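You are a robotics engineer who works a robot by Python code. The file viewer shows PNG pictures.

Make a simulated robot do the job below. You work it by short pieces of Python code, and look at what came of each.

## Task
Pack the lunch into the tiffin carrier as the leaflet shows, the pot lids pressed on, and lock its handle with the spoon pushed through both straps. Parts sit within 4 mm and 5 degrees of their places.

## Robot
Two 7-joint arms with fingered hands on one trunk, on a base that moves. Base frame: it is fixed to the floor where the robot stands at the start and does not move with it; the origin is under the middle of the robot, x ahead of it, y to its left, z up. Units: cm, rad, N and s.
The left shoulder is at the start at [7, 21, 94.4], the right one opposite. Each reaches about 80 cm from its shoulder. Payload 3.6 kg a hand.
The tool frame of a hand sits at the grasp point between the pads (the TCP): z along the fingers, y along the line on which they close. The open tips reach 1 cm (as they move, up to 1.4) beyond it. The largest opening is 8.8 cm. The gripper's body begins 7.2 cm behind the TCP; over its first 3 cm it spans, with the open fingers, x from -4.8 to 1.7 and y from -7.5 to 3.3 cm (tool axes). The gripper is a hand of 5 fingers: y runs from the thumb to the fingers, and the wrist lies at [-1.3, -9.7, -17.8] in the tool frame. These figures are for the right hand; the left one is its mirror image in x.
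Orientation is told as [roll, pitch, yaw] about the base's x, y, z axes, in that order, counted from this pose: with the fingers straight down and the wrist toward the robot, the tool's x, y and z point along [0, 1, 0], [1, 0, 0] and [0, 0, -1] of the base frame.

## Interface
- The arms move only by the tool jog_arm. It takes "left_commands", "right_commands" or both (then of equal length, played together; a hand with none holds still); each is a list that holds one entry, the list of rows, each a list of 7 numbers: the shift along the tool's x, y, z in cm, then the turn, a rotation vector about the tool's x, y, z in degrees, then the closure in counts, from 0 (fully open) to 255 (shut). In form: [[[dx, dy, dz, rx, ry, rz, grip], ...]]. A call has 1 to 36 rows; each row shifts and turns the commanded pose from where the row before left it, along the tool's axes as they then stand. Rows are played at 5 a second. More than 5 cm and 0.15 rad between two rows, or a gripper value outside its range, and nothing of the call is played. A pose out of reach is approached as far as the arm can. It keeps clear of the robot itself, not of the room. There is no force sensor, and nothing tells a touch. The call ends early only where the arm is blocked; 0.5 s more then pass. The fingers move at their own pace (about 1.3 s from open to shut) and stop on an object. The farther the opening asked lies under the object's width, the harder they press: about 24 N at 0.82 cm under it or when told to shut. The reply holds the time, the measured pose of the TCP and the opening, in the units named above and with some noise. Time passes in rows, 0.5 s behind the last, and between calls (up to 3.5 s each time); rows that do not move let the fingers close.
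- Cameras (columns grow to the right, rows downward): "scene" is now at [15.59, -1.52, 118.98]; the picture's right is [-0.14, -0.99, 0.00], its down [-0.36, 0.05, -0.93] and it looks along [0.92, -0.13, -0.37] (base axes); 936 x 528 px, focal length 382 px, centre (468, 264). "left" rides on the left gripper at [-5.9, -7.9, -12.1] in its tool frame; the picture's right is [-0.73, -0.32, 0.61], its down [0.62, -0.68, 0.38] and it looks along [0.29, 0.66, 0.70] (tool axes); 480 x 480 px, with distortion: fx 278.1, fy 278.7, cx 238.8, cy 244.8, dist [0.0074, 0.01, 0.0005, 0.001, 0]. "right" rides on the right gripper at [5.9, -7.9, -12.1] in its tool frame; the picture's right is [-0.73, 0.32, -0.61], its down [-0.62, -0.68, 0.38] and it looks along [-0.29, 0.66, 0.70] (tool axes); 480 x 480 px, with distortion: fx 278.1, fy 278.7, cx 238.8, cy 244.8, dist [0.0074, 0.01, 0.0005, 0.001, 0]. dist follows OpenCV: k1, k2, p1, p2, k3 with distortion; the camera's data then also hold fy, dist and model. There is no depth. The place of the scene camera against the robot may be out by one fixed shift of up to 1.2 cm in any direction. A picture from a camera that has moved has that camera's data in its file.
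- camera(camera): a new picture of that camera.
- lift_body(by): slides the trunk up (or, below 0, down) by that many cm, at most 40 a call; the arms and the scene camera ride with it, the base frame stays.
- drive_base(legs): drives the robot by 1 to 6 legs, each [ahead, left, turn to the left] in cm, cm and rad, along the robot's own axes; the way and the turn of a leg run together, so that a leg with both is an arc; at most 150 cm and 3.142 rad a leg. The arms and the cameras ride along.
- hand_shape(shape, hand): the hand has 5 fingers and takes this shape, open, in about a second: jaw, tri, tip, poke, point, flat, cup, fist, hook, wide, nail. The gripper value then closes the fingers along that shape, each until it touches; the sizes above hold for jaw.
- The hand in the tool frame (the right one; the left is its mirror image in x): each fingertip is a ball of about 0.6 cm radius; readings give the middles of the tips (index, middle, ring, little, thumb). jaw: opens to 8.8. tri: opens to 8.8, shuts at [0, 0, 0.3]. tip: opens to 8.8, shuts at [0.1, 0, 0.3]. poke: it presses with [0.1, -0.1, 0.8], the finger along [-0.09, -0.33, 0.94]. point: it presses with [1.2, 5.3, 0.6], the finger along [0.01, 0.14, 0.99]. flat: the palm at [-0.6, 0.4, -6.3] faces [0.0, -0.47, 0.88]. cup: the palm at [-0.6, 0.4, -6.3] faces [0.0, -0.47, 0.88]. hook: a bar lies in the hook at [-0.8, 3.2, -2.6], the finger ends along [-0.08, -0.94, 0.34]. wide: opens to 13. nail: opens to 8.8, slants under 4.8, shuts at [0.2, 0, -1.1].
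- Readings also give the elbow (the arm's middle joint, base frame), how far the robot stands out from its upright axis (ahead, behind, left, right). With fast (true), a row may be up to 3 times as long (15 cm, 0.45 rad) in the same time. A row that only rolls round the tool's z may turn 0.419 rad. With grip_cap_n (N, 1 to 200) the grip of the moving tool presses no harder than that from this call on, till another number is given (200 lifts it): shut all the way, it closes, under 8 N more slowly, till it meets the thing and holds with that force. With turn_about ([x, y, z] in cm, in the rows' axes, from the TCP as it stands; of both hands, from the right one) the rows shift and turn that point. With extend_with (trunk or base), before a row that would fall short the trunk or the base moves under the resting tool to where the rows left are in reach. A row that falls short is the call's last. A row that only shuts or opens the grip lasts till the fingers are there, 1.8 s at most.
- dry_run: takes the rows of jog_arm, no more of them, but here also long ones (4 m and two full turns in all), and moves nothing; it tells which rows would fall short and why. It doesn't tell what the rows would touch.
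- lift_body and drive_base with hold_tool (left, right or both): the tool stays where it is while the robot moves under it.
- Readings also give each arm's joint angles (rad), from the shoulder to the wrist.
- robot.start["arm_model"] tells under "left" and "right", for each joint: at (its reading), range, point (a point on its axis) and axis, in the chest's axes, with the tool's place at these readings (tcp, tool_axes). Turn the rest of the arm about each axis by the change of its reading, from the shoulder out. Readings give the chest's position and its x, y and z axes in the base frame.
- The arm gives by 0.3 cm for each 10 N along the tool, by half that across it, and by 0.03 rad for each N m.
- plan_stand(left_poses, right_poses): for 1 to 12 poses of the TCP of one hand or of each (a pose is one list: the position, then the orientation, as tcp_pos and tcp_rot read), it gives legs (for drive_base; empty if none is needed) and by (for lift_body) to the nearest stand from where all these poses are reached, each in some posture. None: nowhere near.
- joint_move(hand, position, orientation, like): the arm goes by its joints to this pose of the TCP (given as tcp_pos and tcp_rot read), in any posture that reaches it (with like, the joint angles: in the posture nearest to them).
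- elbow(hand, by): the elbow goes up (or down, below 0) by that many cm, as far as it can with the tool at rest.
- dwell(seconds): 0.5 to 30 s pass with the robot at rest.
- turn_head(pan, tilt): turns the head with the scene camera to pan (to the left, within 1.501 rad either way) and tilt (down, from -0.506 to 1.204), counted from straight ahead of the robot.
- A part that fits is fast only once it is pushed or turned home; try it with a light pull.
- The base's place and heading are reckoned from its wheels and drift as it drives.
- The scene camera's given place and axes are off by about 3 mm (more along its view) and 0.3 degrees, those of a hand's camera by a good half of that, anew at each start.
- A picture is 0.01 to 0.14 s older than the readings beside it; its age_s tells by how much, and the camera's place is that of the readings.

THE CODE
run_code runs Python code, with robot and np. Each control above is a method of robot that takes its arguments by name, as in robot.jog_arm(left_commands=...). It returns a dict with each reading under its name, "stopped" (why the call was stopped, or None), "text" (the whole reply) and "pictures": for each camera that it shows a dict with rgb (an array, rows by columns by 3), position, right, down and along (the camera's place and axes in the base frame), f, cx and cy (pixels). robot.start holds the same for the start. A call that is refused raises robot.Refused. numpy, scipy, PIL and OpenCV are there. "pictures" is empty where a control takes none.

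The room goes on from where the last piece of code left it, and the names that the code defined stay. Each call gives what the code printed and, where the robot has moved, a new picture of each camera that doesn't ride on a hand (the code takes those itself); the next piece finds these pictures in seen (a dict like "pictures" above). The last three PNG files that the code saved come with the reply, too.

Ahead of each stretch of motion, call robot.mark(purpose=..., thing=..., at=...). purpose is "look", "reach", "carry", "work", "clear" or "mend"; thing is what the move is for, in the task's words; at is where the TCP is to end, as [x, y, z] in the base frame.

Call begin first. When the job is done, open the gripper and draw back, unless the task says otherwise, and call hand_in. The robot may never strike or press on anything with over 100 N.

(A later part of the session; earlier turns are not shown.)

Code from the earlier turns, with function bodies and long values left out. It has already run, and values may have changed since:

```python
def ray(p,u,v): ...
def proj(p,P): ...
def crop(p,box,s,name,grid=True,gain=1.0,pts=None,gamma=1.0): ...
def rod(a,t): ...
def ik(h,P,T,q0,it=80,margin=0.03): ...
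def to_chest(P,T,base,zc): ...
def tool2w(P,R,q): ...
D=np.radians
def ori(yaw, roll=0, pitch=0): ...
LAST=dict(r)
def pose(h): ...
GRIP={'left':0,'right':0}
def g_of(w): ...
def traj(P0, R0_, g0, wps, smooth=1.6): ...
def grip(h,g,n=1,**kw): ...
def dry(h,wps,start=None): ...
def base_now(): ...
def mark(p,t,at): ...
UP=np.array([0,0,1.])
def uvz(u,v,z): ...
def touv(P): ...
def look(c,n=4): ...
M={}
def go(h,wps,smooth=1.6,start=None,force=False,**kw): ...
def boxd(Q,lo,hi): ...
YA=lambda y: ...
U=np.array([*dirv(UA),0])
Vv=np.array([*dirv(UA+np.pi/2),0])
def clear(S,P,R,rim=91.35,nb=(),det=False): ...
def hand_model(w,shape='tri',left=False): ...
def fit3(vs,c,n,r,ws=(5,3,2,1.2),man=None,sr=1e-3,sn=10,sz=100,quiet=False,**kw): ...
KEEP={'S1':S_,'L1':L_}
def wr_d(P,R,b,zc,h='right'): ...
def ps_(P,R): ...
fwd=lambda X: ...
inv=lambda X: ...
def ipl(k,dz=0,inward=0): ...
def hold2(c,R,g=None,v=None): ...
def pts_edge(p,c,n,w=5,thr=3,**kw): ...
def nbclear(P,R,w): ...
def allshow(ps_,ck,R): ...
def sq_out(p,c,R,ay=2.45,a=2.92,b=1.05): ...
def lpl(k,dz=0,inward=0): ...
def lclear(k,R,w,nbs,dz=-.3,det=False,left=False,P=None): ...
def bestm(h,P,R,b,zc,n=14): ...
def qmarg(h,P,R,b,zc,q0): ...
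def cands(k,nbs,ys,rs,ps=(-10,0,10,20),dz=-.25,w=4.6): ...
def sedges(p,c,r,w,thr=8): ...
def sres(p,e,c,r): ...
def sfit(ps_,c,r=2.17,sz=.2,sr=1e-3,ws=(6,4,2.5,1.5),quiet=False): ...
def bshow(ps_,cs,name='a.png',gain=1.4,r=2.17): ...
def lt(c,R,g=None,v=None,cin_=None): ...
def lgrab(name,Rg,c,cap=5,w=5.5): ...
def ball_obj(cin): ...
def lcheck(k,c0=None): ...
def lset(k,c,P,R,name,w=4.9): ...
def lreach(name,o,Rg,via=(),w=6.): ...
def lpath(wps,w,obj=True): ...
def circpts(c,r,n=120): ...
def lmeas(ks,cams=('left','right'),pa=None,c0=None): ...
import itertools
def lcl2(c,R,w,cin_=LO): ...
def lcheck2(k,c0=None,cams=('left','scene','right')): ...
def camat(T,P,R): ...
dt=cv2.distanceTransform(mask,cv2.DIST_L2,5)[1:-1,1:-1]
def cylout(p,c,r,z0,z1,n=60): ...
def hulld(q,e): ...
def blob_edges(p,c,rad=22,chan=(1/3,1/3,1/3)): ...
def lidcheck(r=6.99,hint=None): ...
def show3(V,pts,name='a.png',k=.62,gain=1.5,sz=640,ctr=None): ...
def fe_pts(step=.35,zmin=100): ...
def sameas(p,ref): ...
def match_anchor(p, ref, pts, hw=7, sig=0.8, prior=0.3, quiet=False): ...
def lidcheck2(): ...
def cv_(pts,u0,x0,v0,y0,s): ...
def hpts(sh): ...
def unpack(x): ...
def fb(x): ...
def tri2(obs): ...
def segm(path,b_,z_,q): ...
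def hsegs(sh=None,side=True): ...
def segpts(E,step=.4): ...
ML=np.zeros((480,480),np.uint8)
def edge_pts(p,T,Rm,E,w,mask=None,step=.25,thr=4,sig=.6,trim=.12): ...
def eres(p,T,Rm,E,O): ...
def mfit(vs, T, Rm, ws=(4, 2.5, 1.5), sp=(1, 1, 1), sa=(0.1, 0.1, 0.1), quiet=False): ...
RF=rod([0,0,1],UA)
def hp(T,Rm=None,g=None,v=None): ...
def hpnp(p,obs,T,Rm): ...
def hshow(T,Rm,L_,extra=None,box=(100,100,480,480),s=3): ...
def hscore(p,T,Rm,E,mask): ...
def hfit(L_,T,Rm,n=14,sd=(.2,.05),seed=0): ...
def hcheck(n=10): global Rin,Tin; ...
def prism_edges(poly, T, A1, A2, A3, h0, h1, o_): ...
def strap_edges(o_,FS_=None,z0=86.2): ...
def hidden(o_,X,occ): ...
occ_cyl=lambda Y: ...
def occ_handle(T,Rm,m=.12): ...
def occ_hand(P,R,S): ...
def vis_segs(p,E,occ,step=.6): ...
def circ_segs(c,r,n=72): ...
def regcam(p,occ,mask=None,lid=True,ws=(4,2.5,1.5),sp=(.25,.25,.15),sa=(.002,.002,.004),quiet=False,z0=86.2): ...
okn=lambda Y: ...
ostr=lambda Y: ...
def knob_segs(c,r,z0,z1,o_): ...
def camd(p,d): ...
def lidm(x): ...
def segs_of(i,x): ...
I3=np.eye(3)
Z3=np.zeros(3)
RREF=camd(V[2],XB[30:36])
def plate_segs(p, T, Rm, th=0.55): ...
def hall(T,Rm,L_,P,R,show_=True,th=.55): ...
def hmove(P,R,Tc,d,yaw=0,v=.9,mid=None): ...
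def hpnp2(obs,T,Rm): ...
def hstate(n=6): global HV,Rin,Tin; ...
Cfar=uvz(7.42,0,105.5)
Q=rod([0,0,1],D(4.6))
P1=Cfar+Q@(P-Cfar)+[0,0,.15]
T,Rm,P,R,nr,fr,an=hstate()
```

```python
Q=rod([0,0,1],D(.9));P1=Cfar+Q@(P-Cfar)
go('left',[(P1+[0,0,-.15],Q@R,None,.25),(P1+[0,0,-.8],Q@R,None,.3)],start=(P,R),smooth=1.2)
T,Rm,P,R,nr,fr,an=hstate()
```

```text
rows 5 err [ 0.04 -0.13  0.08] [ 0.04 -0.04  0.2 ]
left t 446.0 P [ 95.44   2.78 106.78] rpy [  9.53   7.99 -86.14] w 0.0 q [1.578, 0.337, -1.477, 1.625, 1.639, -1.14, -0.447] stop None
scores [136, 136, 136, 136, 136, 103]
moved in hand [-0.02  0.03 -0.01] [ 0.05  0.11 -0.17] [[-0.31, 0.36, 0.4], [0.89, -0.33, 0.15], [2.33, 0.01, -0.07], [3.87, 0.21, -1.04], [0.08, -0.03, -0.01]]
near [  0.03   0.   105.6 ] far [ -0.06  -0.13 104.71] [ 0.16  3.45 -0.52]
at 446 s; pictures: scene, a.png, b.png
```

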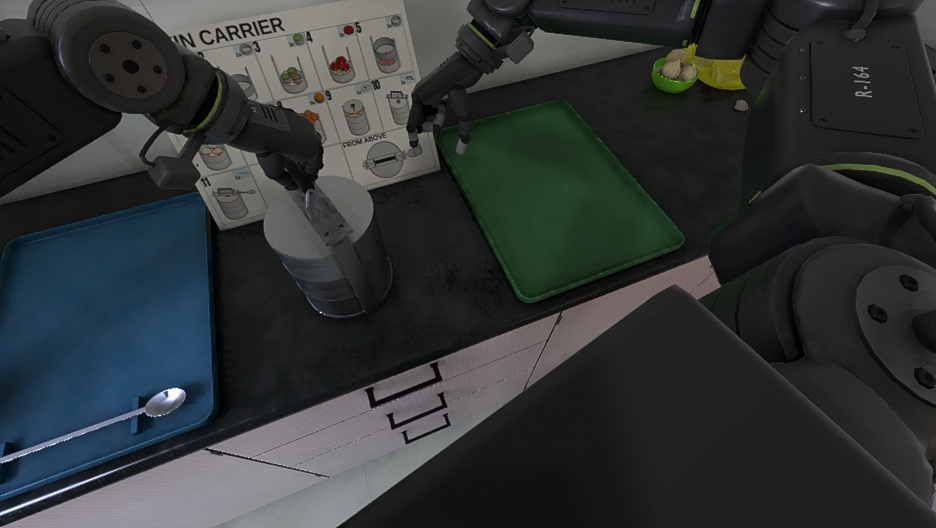

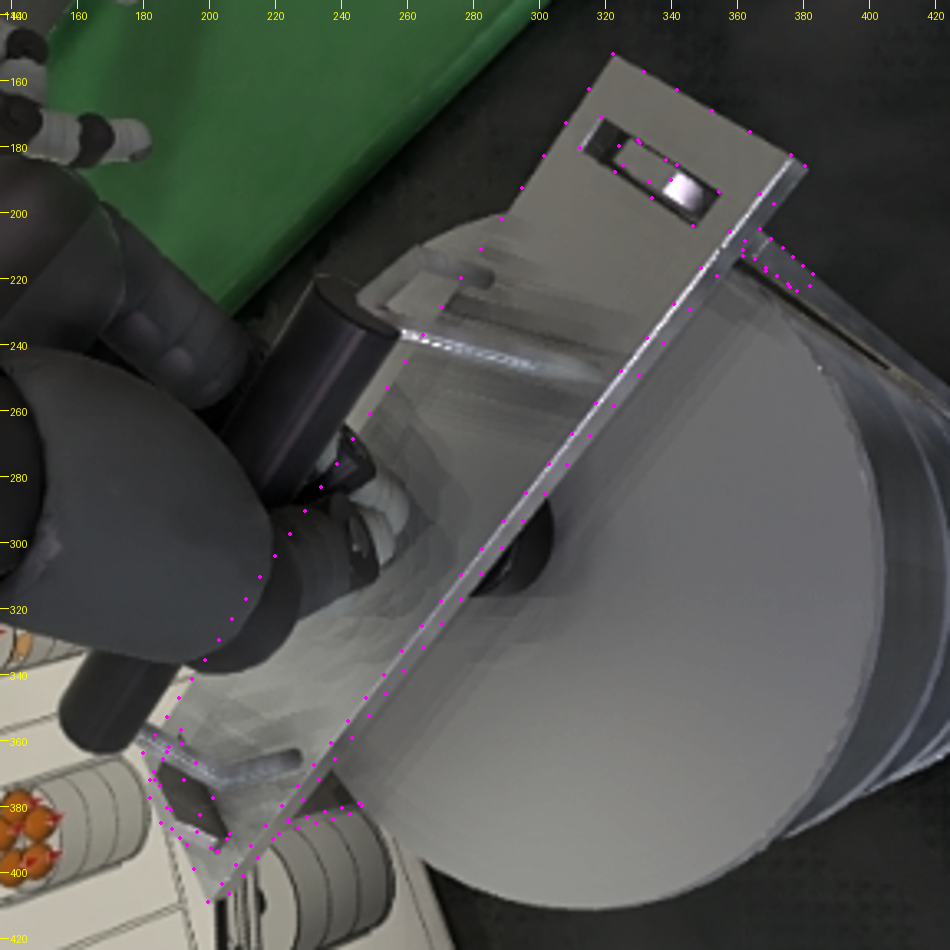

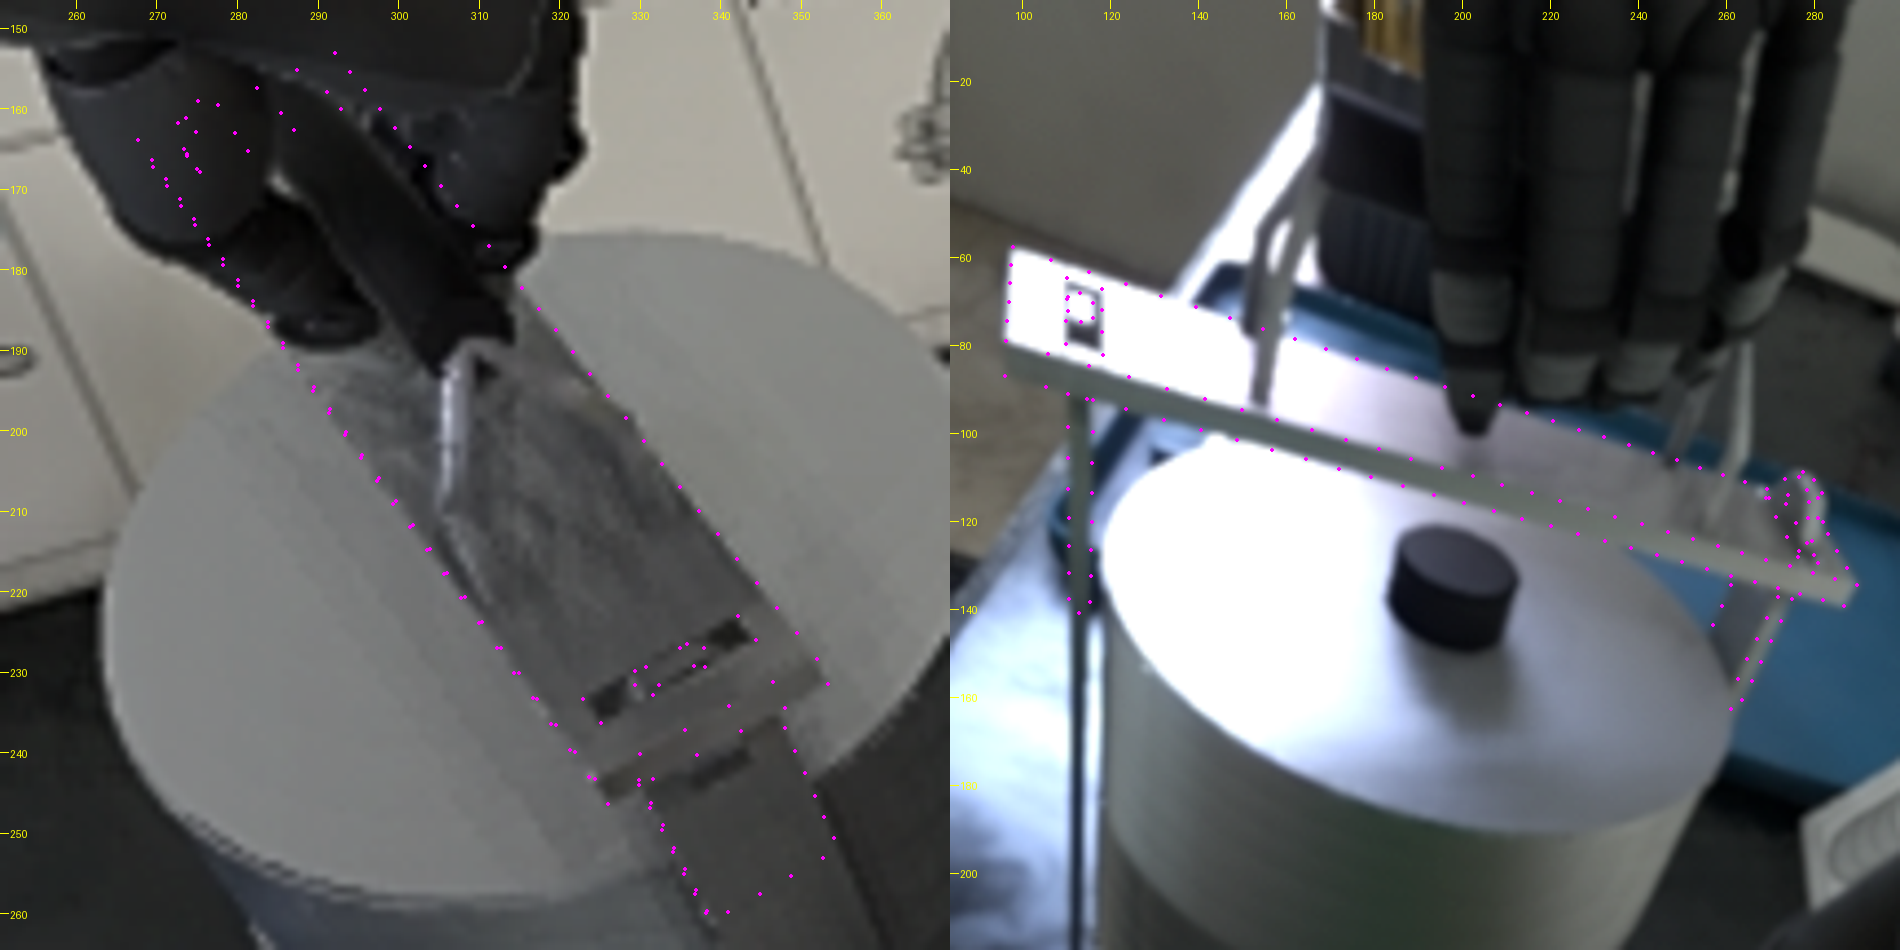

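```python
go('left',[(P+.05*Vv+[0,0,-1.9],R,None,.5)],start=(P,R),smooth=1.5)
T,Rm,P,R,nr,fr,an=hstate(3)
ft=tool2w(P,R,np.array(LAST['left_fingertips']));print('tips over plate',(ft-T)@Rm)
```

```text
rows 6 err [-0.03 -0.08  0.01] [-0.02  0.04 -0.07]
left t 447.4 P [ 95.4    2.75 104.88] rpy [  9.48   7.97 -86.22] w 0.0 q [1.546, 0.34, -1.492, 1.63, 1.607, -1.114, -0.45] stop None
scores [114, 114, 113]
moved in hand [ 0.04 -0.01  0.01] [-0.17 -0.15 -0.11] [[-0.31, 0.36, 0.4], [0.89, -0.33, 0.15], [2.33, 0.01, -0.07], [3.87, 0.21, -1.04], [0.08, -0.03, -0.01]]
near [  0.06  -0.   103.77] far [ -0.04  -0.18 102.9 ] [-0.02  3.35 -0.7 ]
tips over plate [[-0.36  0.24  0.55]
 [ 0.83  0.68  1.15]
 [ 2.11  0.08  1.63]
 [ 3.33 -0.49  2.88]
 [-0.03  0.51  1.09]]
at 447 s; pictures: scene, a.png, b.png
```

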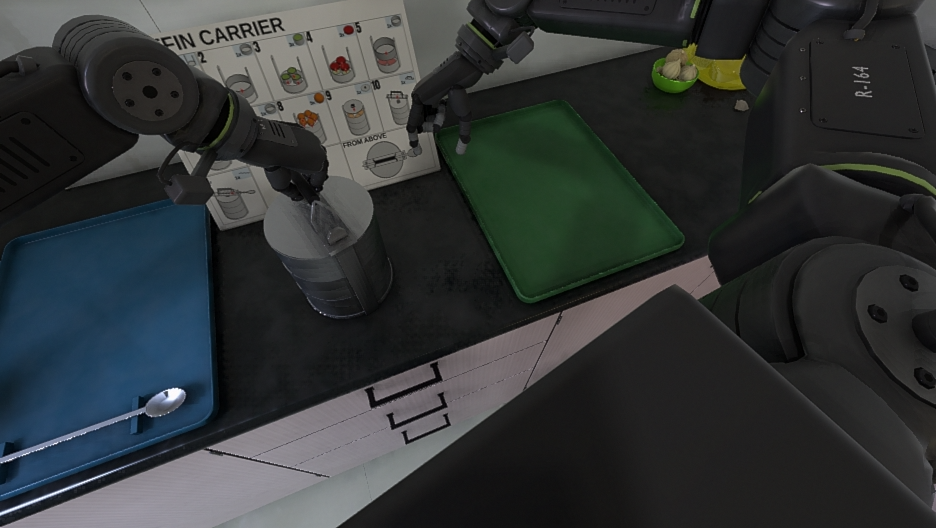

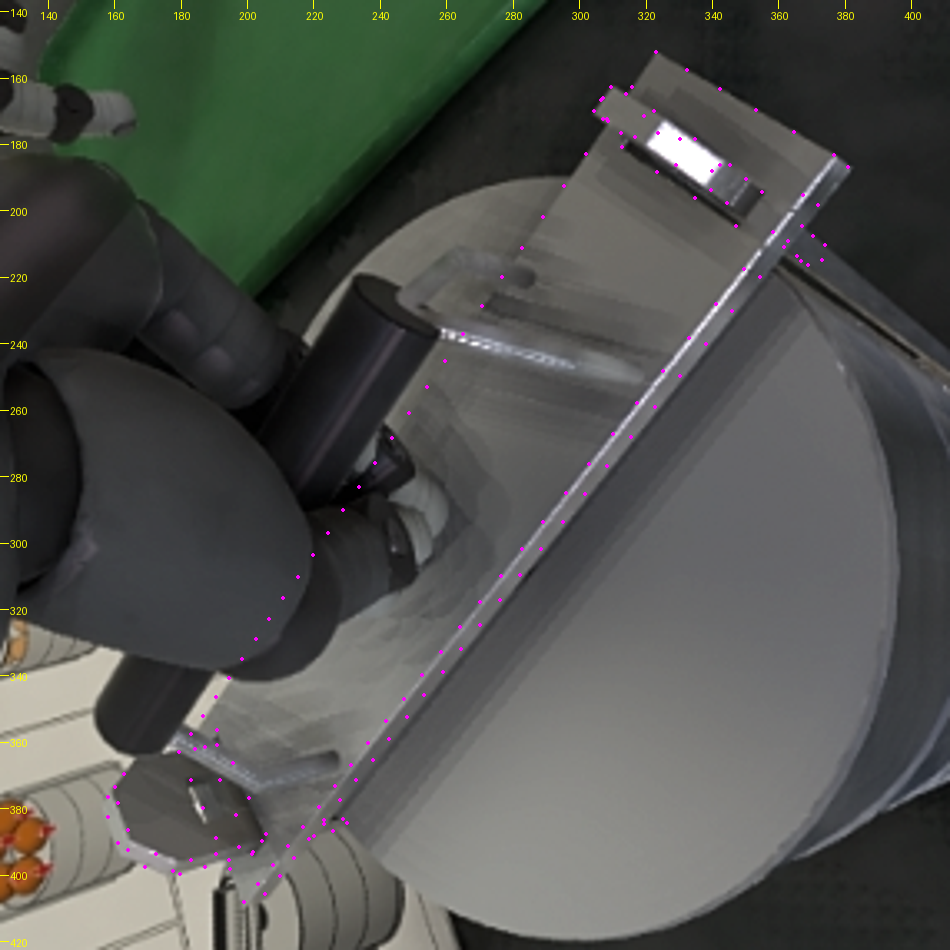

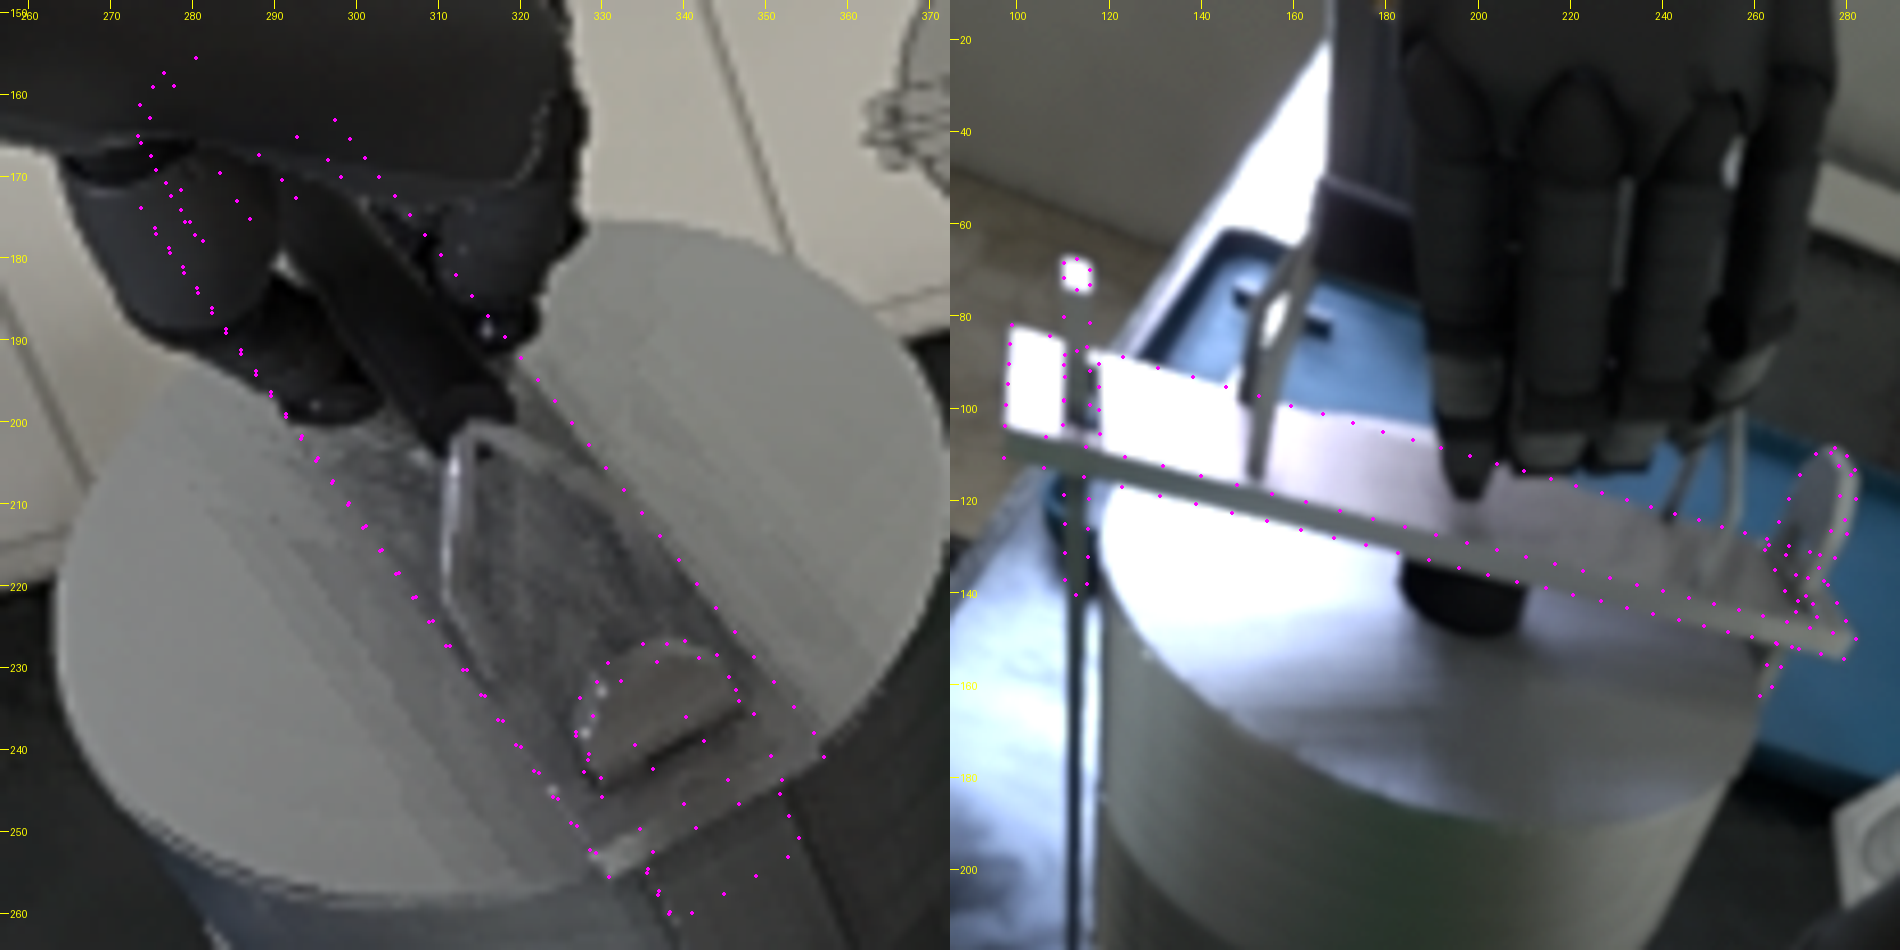

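```python
mark('clear','handle',P+[0,0,7])
grip('left',g_of(4.2))
Tin=R.T@(uvz(0,-.05,103.7)-P);Rin=R.T@RF
T,Rm,P,R,nr,fr,an=hstate(3)
ft=tool2w(P,R,np.array(LAST['left_fingertips']));print('tips over plate',(ft-T)@Rm)
```

```text
w 4.29 [[-0.56, 2.74, 0.27], [0.93, 2.67, 0.32], [2.26, 2.77, -0.04], [3.6, 2.84, -0.99], [0.01, -2.8, 0.16]] None
scores [114, 114, 113]
moved in hand [-0.02  0.01 -0.16] [ 0.97 -0.12 -0.8 ] [[-0.56, 2.74, 0.27], [0.93, 2.67, 0.32], [2.26, 2.77, -0.04], [3.6, 2.84, -0.99], [0.01, -2.8, 0.16]]
near [  0.09   0.01 103.25] far [  0.02  -0.17 103.29] [ 0.85 -0.17 -0.7 ]
tips over plate [[-0.98 -2.08  0.33]
 [ 0.49 -2.26  0.54]
 [ 1.7  -2.61  1.1 ]
 [ 2.82 -2.99  2.24]
 [ 0.37  3.25  1.21]]
at 449 s; pictures: scene, a.png, b.png
```

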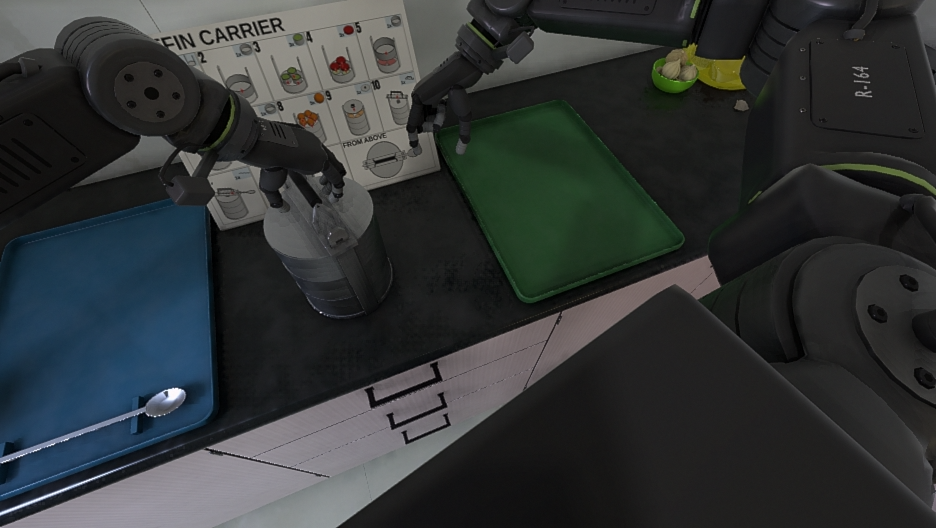

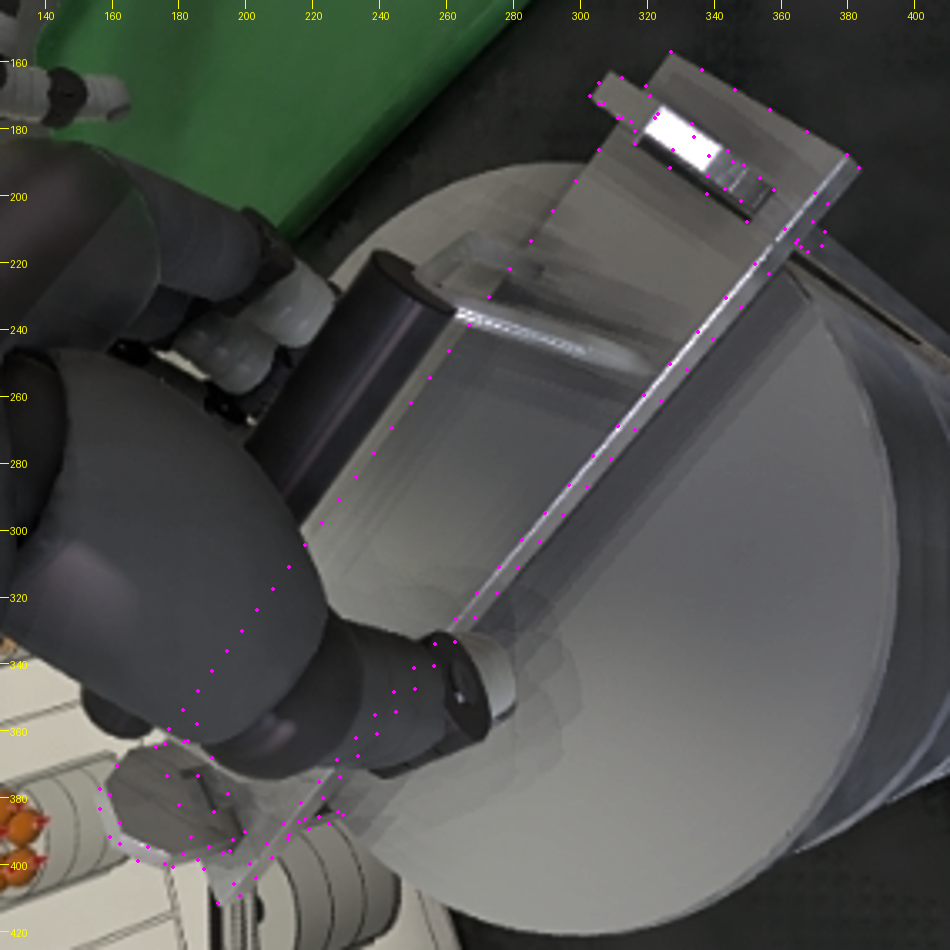

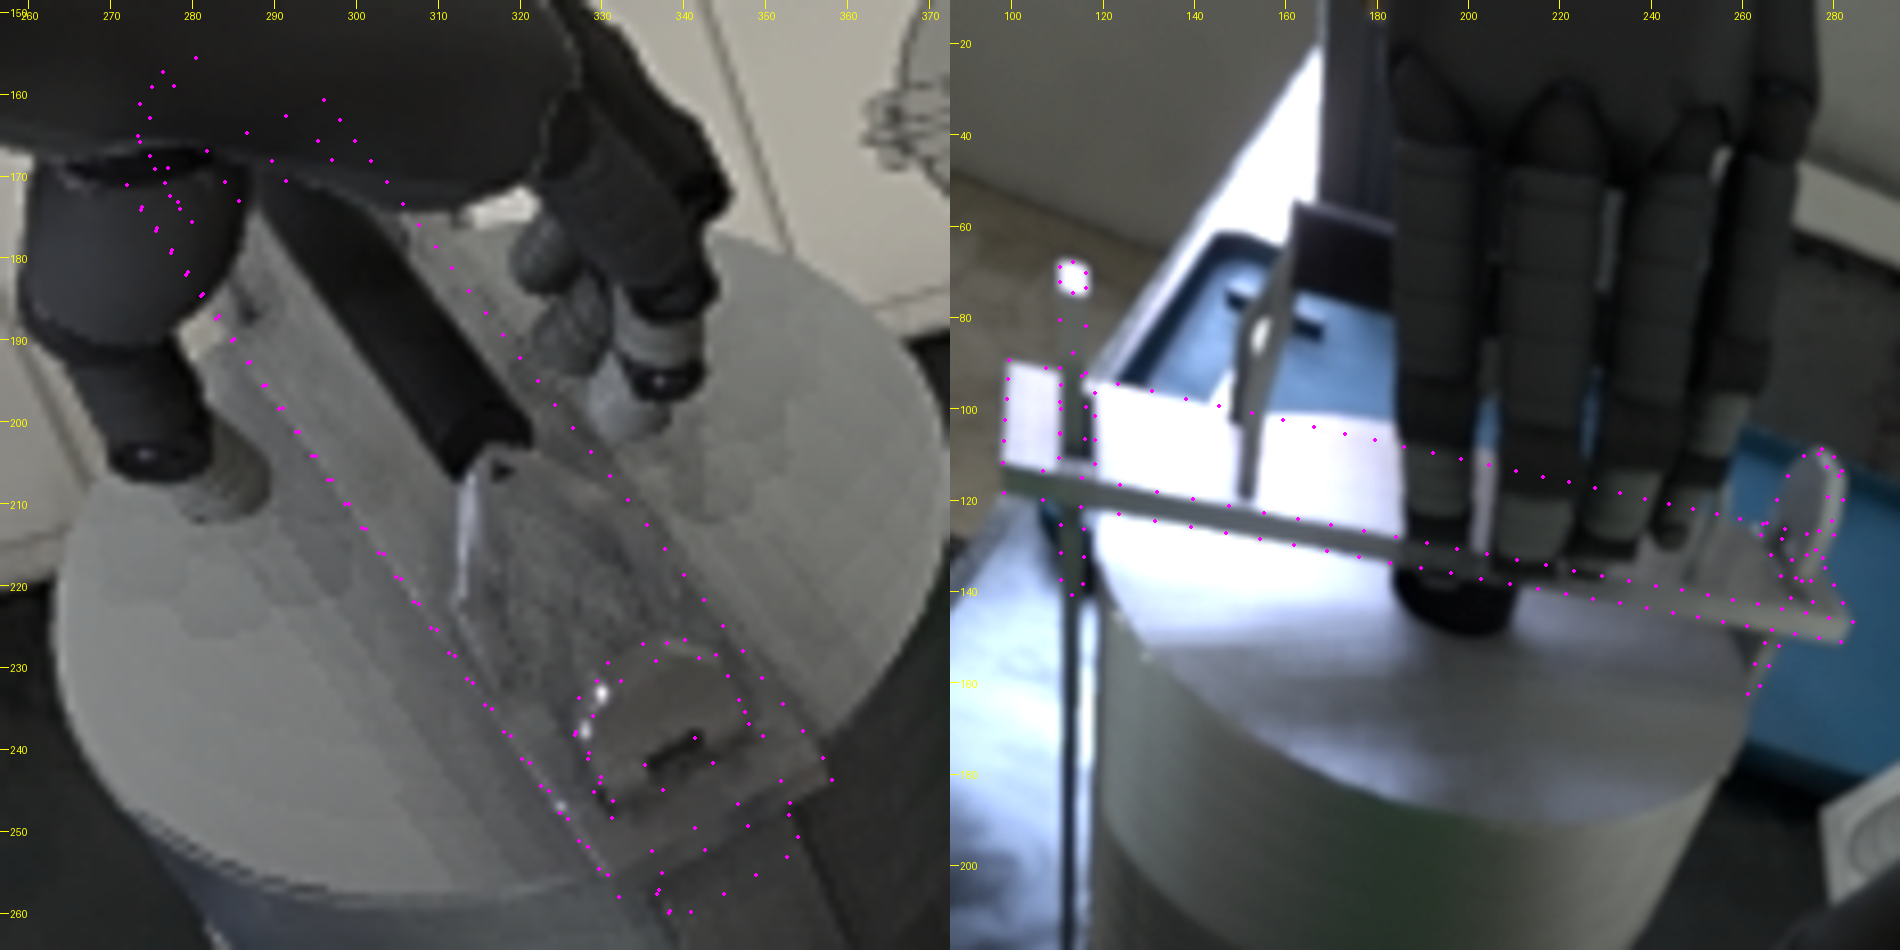

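```python
M['plate']=uvz(0.04,-.07,103.82)
b,zc=base_now();q0=np.array(LAST['left_joint angles']);P,R=pose('left');Pr,Rr_=pose('right')
Rp=ori(YA(-90));Rs=ori(-3);Ps=np.array([86.5,35.9,87.45])
pathS=[(Ps+[0,0,6],Rs),(Ps,Rs),(Ps+[0,0,8],Rs),(uvz(-14,20,103),ori(-20)),(uvz(-24,6,105),ori(-65)),(uvz(-24.2,0,104.5),Rp),(uvz(-9.9,0,104.5),Rp),(uvz(-16,0,104.5),Rp)]
out=[]
for bx,by,hd,dz in itertools.product((30,33,36,39),(1,4),(.155,0),(0,6)):
    b_=(bx,by,hd);z_=zc+dz
    p_,t_=to_chest(uvz(0,12,110),ori(-60),b_,z_);q,e=ik('left',p_,t_,q0)
    o,q=segm([(uvz(0,12,110),ori(-60))]+pathS,b_,z_,q);out.append((min(o),b_,dz,o,round(wr_d(Pr,Rr_,b_,z_),1)))
out.sort(key=lambda t:-t[0])
for t in out[:14]:print(t[0],t[1],t[2],np.array(t[3]),t[4])
print(LAST['robot x, y, heading'],b)
```

```text
0.38 (30, 1, 0.155) 6 [0.39 0.77 0.69 0.38 0.41 0.52 0.41 0.44] 62.3
0.34 (30, 4, 0.155) 6 [0.4  0.73 0.65 0.34 0.36 0.52 0.42 0.45] 62.8
0.32 (33, 1, 0.155) 6 [0.41 0.75 0.66 0.34 0.32 0.43 0.45 0.47] 59.3
0.31 (30, 4, 0) 6 [0.43 0.74 0.66 0.31 0.32 0.46 0.46 0.49] 65.6
0.3 (30, 1, 0) 6 [0.42 0.79 0.71 0.34 0.3  0.41 0.45 0.48] 65.2
0.29 (30, 1, 0.155) 0 [0.29 0.67 0.59 0.32 0.35 0.46 0.34 0.37] 61.8
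0.29 (30, 4, 0.155) 0 [0.31 0.64 0.56 0.29 0.32 0.47 0.35 0.38] 62.3
0.28 (33, 1, 0.155) 0 [0.32 0.65 0.57 0.28 0.29 0.41 0.37 0.4 ] 58.8
0.28 (33, 4, 0.155) 6 [0.43 0.7  0.62 0.28 0.31 0.48 0.46 0.49] 59.9
0.27 (30, 1, 0) 0 [0.31 0.68 0.59 0.29 0.27 0.39 0.37 0.39] 64.7
0.24 (30, 4, 0) 0 [0.33 0.63 0.55 0.24 0.27 0.43 0.38 0.41] 65.2
0.24 (33, 4, 0.155) 0 [0.34 0.6  0.53 0.24 0.27 0.45 0.39 0.41] 59.4
0.22 (36, 4, 0.155) 6 [0.45 0.67 0.59 0.23 0.22 0.37 0.49 0.51] 57.0
0.2 (33, 4, 0) 6 [0.45 0.72 0.64 0.22 0.2  0.35 0.49 0.51] 62.7
[45.75, 1.03, 0.155] (np.float64(46.22), np.float64(1.16), 0.155)
at 449 s; pictures: none, as the robot has not moved
```

```python
K=np.array([uvz(u,0,104.2) for u in(-20,-14,-7.6,0,7.2,9.5)])
for dx in(0,-8,-12):
    d=rod([0,0,1],.155)@[dx,0,0];q=dict(RREF);q['position']=RREF['position']+d;uv=proj(q,K);print(dx,touv(q['position']),uv.round().tolist(),[int(dt[int(np.clip(v,0,479)),int(np.clip(u,0,479))]) for u,v in uv])
Hs=hand_model(4.2,'jaw',True)
def hclear(S,P,R):
    Z=(tool2w(P,R,S[:,:3])-M['plate'])@RF;r_=S[:,3]
    bar=np.hypot(np.maximum(abs(Z[:,0])-4.3,0),np.hypot(Z[:,1],Z[:,2]-3.87))-.65-r_
    pl=boxd(Z,np.array([-8.54,-1.7,-.6]),np.array([8.54,1.7,0]))-r_
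    return round(float(bar.min()),2),round(float(pl.min()),2),round(float(clear(S,P,R,101.8)),2)
w=[(P+[0,0,1]-.2*Vv,R,None,1.2),(P+[0,0,6.3]-.3*Vv,R,None,2.5),(uvz(-2,10,111.5),ori(-62,4,-3),None,4),(uvz(-3,22,106),ori(-35),None,4.5)]
print([hclear(Hs,P_,R_) for P_,R_,g in traj(P,R,GRIP['left'],w)]);print(dry('left',w+[(Ps+[0,0,8],Rs)]))
```

```text
0 [ -7.59 -24.42 117.03] [[-124.0, 44.0], [10.0, 76.0], [111.0, 98.0], [201.0, 117.0], [268.0, 130.0], [287.0, 134.0]] [1, 10, 98, 109, 60, 46]
-8 [-15.57 -23.83 117.03] [[43.0, 88.0], [132.0, 106.0], [206.0, 121.0], [277.0, 135.0], [330.0, 146.0], [345.0, 149.0]] [44, 107, 102, 51, 24, 24]
-12 [-19.56 -23.54 117.03] [[105.0, 103.0], [181.0, 118.0], [246.0, 131.0], [309.0, 143.0], [357.0, 152.0], [371.0, 155.0]] [103, 118, 73, 28, 23, 24]
[(1.45, 0.12, 4.32), (1.18, 1.55, 4.73), (1.01, 3.77, 5.82), (1.51, 5.55, 6.46), (1.69, 6.16, 6.63), (3.24, 6.51, 6.88), (5.56, 7.66, 8.01), (8.13, 9.12, 8.06), (10.73, 11.11, 8.21), (13.63, 13.74, 9.64), (16.42, 16.2, 11.65), (17.54, 17.16, 12.55)]
every row is in reach
left fingertips at the last pose, as now bent (base frame): [[89.4, 35.4, 95.1], [89.3, 36.8, 95.1], [89.4, 38.2, 95.4], [89.7, 39.5, 96.4], [83.8, 36.2, 95.2]]
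at 449 s; pictures: scene
```

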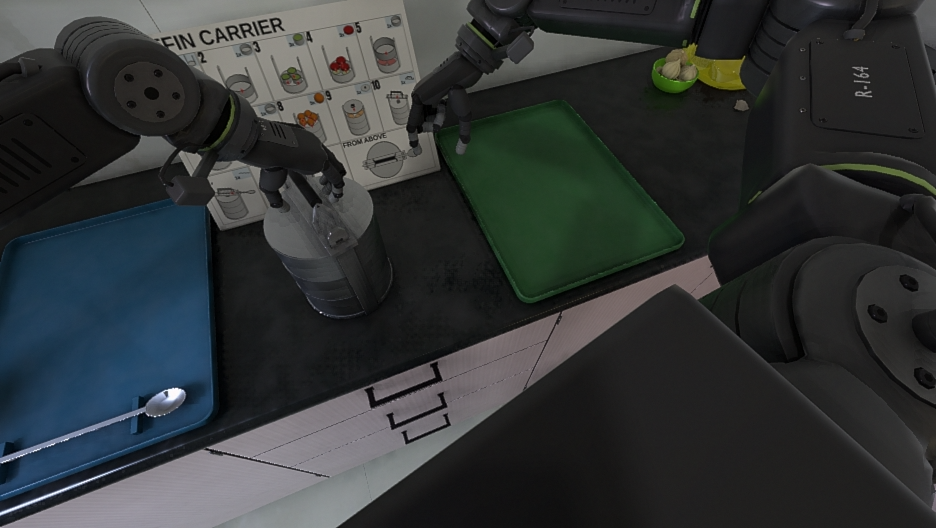

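```python
w=w[:3]+[(uvz(0,20,109),ori(-45),None,4)]
mark('clear','handle',w[-1][0])
go('left',w,start=(P,R))
L_=look('left',8);S_=look('scene',8);R_=look('right',8)
oh=occ_handle(M['plate'],RF,.15)
La=regcam(L_,[occ_cyl,oh,okn],ML,lid=False,z0=88);Sa=regcam(S_,[occ_cyl,oh,okn],lid=False,z0=88);Ra=regcam(sameas(R_,RREF),[occ_cyl,oh,okn],lid=False,z0=88,sp=(.1,.1,.1))
KEEP['L14'],KEEP['S14'],KEEP['R14']=La,Sa,Ra
crop(Sa,(250,140,410,330),6,'a.png',gain=1.7)
q=proj(La,np.vstack([circpts(M['lidon'],7.5,20),circpts(M['frame'],7.5,20),uvz(9,0,109),uvz(-9,0,109)]));u0,v0=q.min(0).astype(int);u1,v1=q.max(0).astype(int)
crop(La,(u0-5,v0-5,u1+5,v1+5),5,'b.png',gain=1.6);crop(Ra,(90,40,300,290),4.5,'c.png',gain=1.2)
```

```text
rows 11 err [-0.08  0.18  0.02] [ 0.13 -0.31 -0.3 ]
left t 451.8 P [ 90.99  22.05 109.02] rpy [  0.31  -0.13 -45.3 ] w 4.19 q [1.56, 1.014, -1.415, 2.046, 1.566, -1.056, 0.099] stop None
mfit d [ 0.11 -0.03 -0.05] [ 0.01 -0.02  0.09] [141] med 0.64
mfit d [-0.37  0.05 -0.1 ] [ 0.08  0.   -0.15] [88] med 0.22
mfit d [ 0.04 -0.05  0.02] [ 0.    0.02 -0.05] [142] med 0.42
at 452 s; pictures: scene, a.png, b.png, c.png
```

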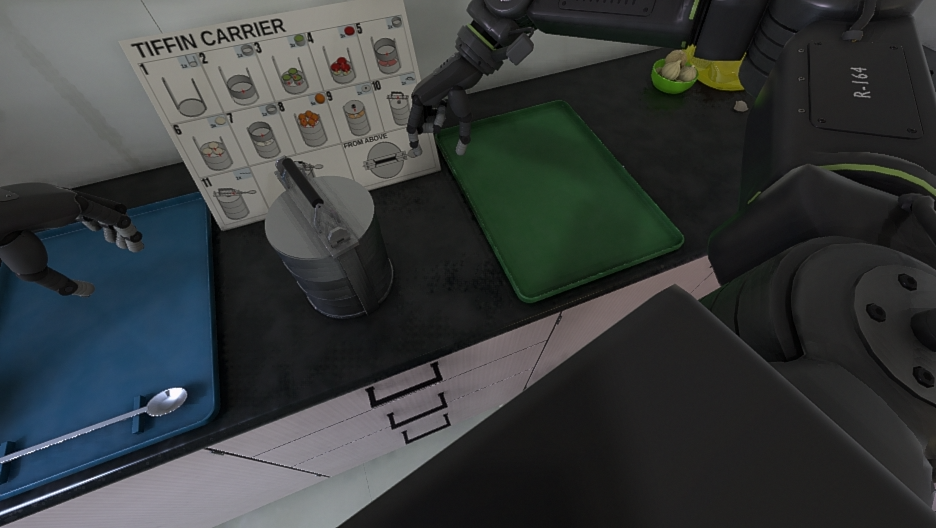

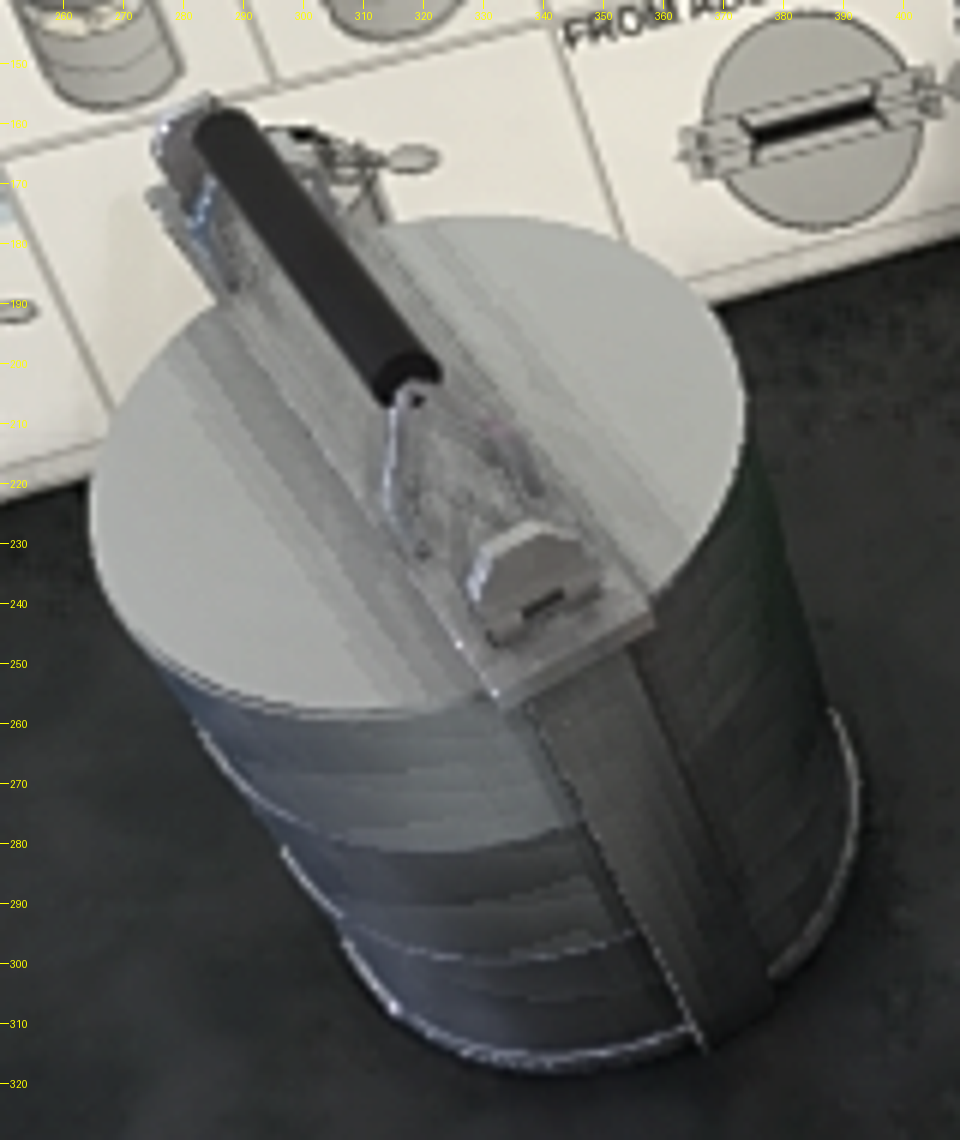

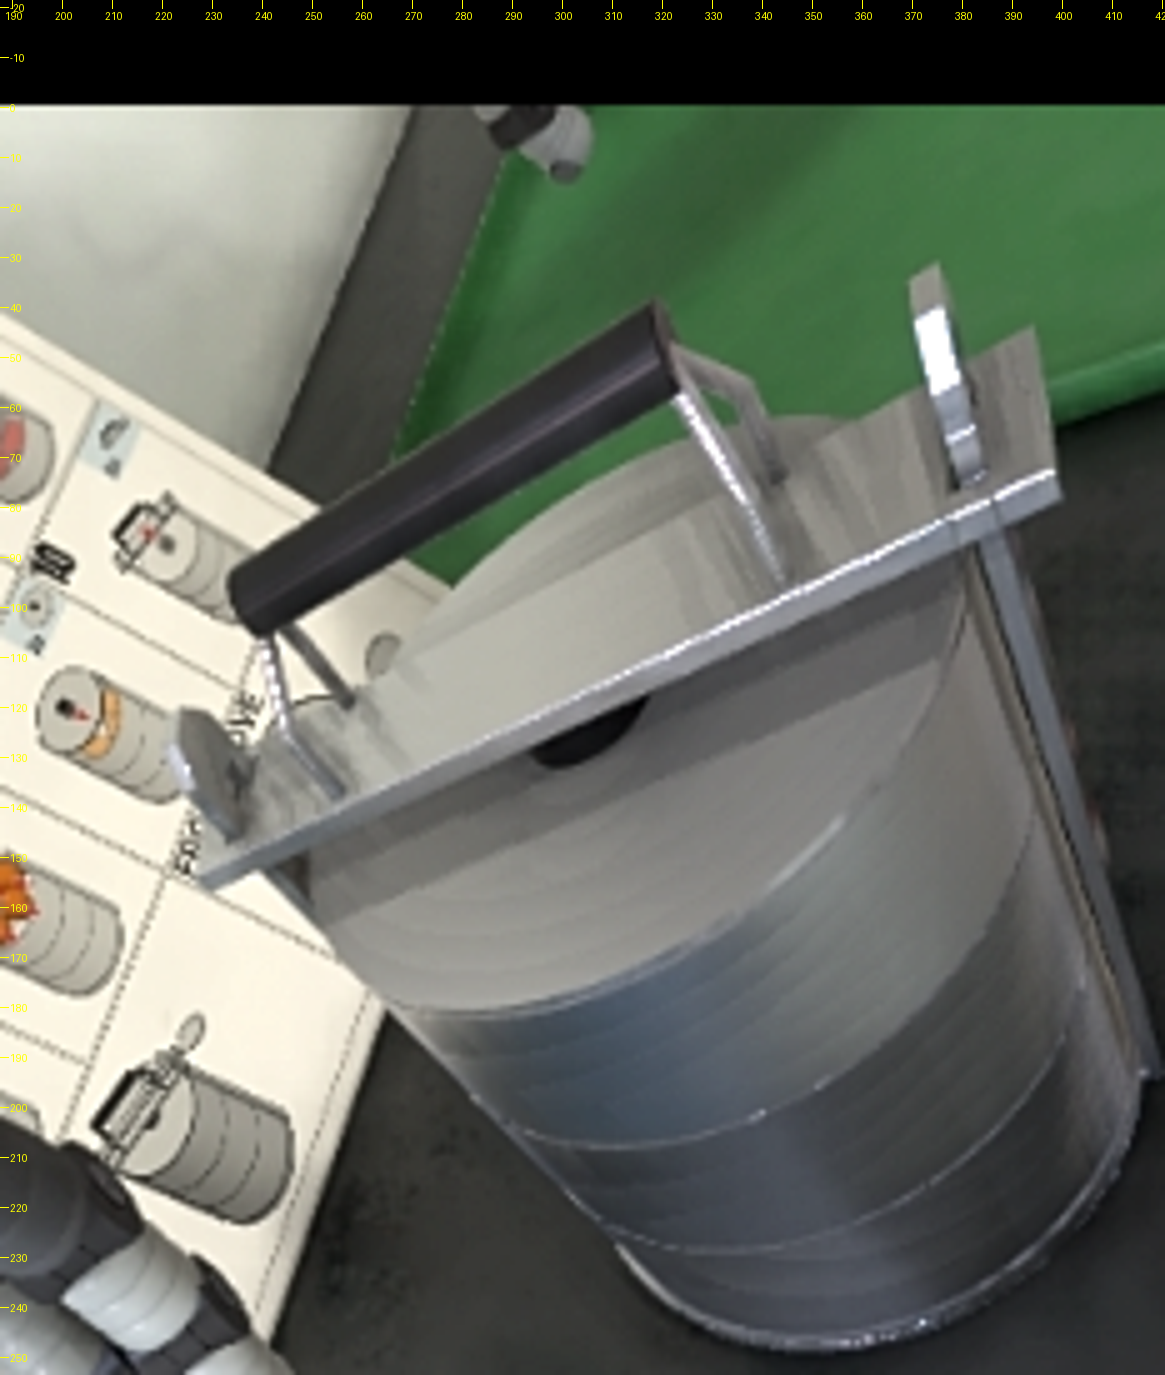

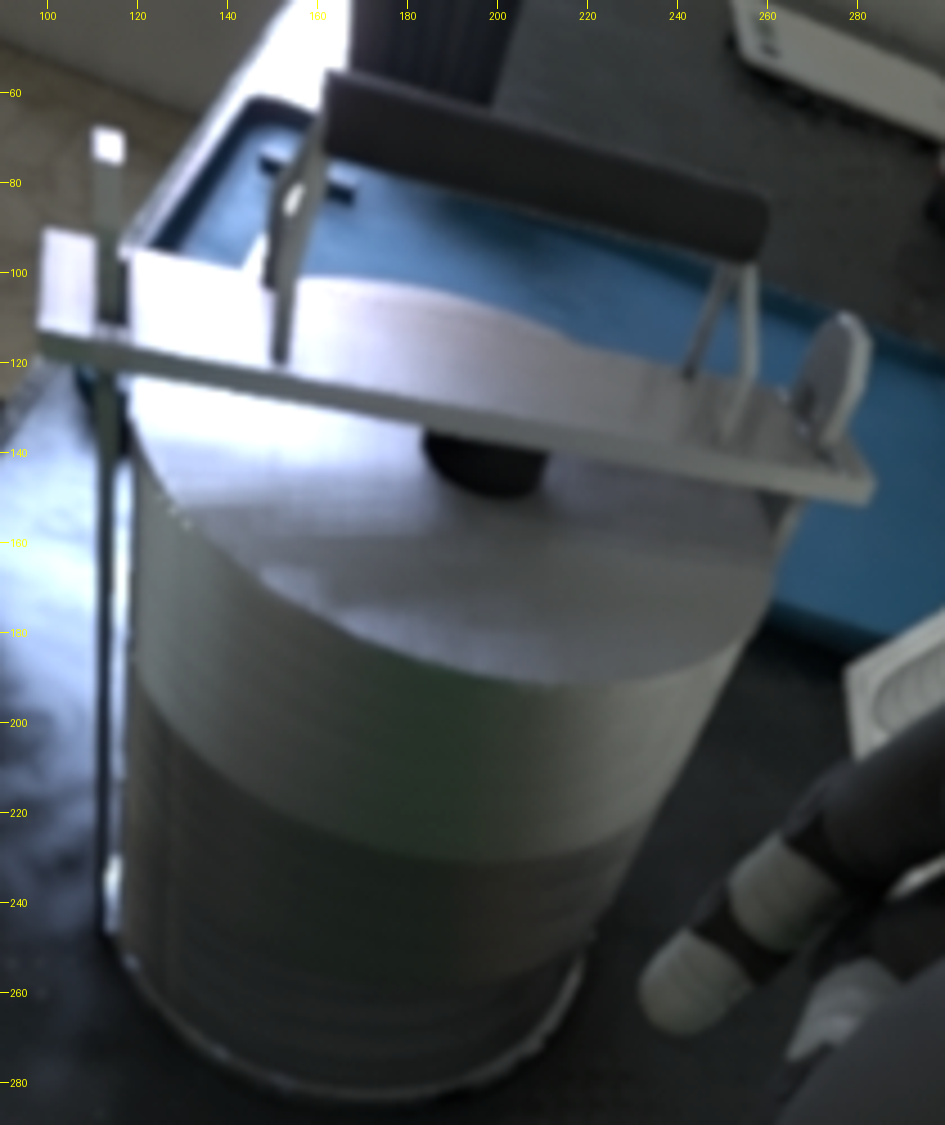

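```python
def sil(p,c,z0,z1,r=7.,w=3,n=30):
    o_=p['position'];d=np.array([c[0]-o_[0],c[1]-o_[1],0]);D_=np.linalg.norm(d);d/=D_;nl=np.array([-d[1],d[0],0]);out=[]
    for sg in(1,-1):
        a=np.arcsin(r/D_);t=np.array([c[0],c[1],0])+r*(sg*nl*np.cos(a)-d*np.sin(a))
        O=edge_pts(p,Z3,I3,[(t+[0,0,z0],t+[0,0,z1])],w,step=(z1-z0)/n,thr=2,trim=.01);v=[]
        for u_,v_ in O[:,2:4]:
            _,dd=ray(p,u_,v_);dd=dd*[1,1,0];dd/=np.linalg.norm(dd);v.append(np.cross(dd,np.array([c[0],c[1],0])-o_*[1,1,0])[2]*-1)
        out.append((np.median(v) if v else np.nan,len(v),np.std(v) if v else 0))
    return out,nl
for nm,p in(('S',Sa),('R',Ra),('L',La)):
    for t,(z0,z1) in dict(t1=(87.5,90.8),t2=(92,96),t3=(97,101)).items():
        o,nl=sil(p,uvz(0,0,0),z0,z1);print(nm,t,'dir',np.round([nl@U,nl@Vv],2),'mid %.2f r %.2f'%((o[0][0]+o[1][0])/2,(o[0][0]-o[1][0])/2),np.round(o,2).tolist())
for nm,p in(('S',Sa),):
    c_,n_,r_=fit3([(p,dict(mode='abs',arcs=[(20,160),(205,350)]))],M['lidon'],UP,7.,sn=1e-4,sz=.05,sr=.1,ws=(3,2,1.2));print('lid',touv(c_))
    c_,n_,r_=fit3([(p,dict(mode='ridge',arcs=[(95,178),(205,290)]))],uvz(0,0,86.3),UP,7.2,sn=1e-4,sz=.2,sr=.3,ws=(3,2,1.2));print('base',touv(c_))
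c_,n_,r_=fit3([(Sa,dict(mode='ridge',arcs=[(95,178),(205,290)])),(La,dict(mode='ridge',arcs=[(40,185)])),(Ra,dict(mode='ridge',arcs=[(205,350)]))],uvz(0,0,86.3),UP,7.2,sn=1e-4,sz=.5,sr=.3,ws=(3,2,1.2));print('base',touv(c_))
pts=np.vstack([circpts(c_,r_,60),circpts(M['lidon'],7,60),[(a+b_)/2 for a,b_ in vis_segs(Sa,strap_edges(Sa['position']),[occ_cyl,oh],.6)]])
crop(Sa,(250,140,410,330),6,'a.png',gain=2.2,pts=proj(Sa,pts))
```

```text
S t1 dir [0.13 0.99] mid 0.01 r 6.94 [[6.95, 30.0, 0.09], [-6.94, 30.0, 0.05]]
S t2 dir [0.13 0.99] mid -0.09 r 6.93 [[6.84, 27.0, 0.09], [-7.03, 30.0, 0.02]]
S t3 dir [0.13 0.99] mid -0.15 r 6.94 [[6.79, 21.0, 0.08], [-7.09, 25.0, 0.18]]
R t1 dir [-0.95  0.3 ] mid 0.14 r 7.13 [[7.27, 30.0, 0.01], [-6.99, 30.0, 0.09]]
R t2 dir [-0.95  0.3 ] mid 0.13 r 7.14 [[7.27, 30.0, 0.01], [-7.01, 30.0, 0.02]]
R t3 dir [-0.95  0.3 ] mid 0.07 r 7.18 [[7.25, 28.0, 0.15], [-7.11, 30.0, 0.03]]
L t1 dir [0.93 0.37] mid -0.04 r 7.07 [[7.03, 30.0, 0.06], [-7.12, 30.0, 0.12]]
L t2 dir [0.93 0.37] mid -0.05 r 7.04 [[6.99, 30.0, 0.01], [-7.1, 30.0, 0.18]]
L t3 dir [0.93 0.37] mid -0.17 r 7.06 [[6.9, 30.0, 0.04], [-7.23, 11.0, 0.01]]
c [ 96.14   2.13 101.8 ] tilt [ 0. -0.] r 7.017 med 0.10 [85]
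lid [  0.45  -0.38 101.8 ]
c [95.71  2.38 86.29] tilt [-0.  0.] r 7.061 med 0.19 [52]
base [ 0.09 -0.03 86.29]
c [95.58  2.47 85.8 ] tilt [-0.  0.] r 7.084 med 0.11 [20, 36, 48]
base [-0.01  0.08 85.8 ]
at 452 s; pictures: a.png
```

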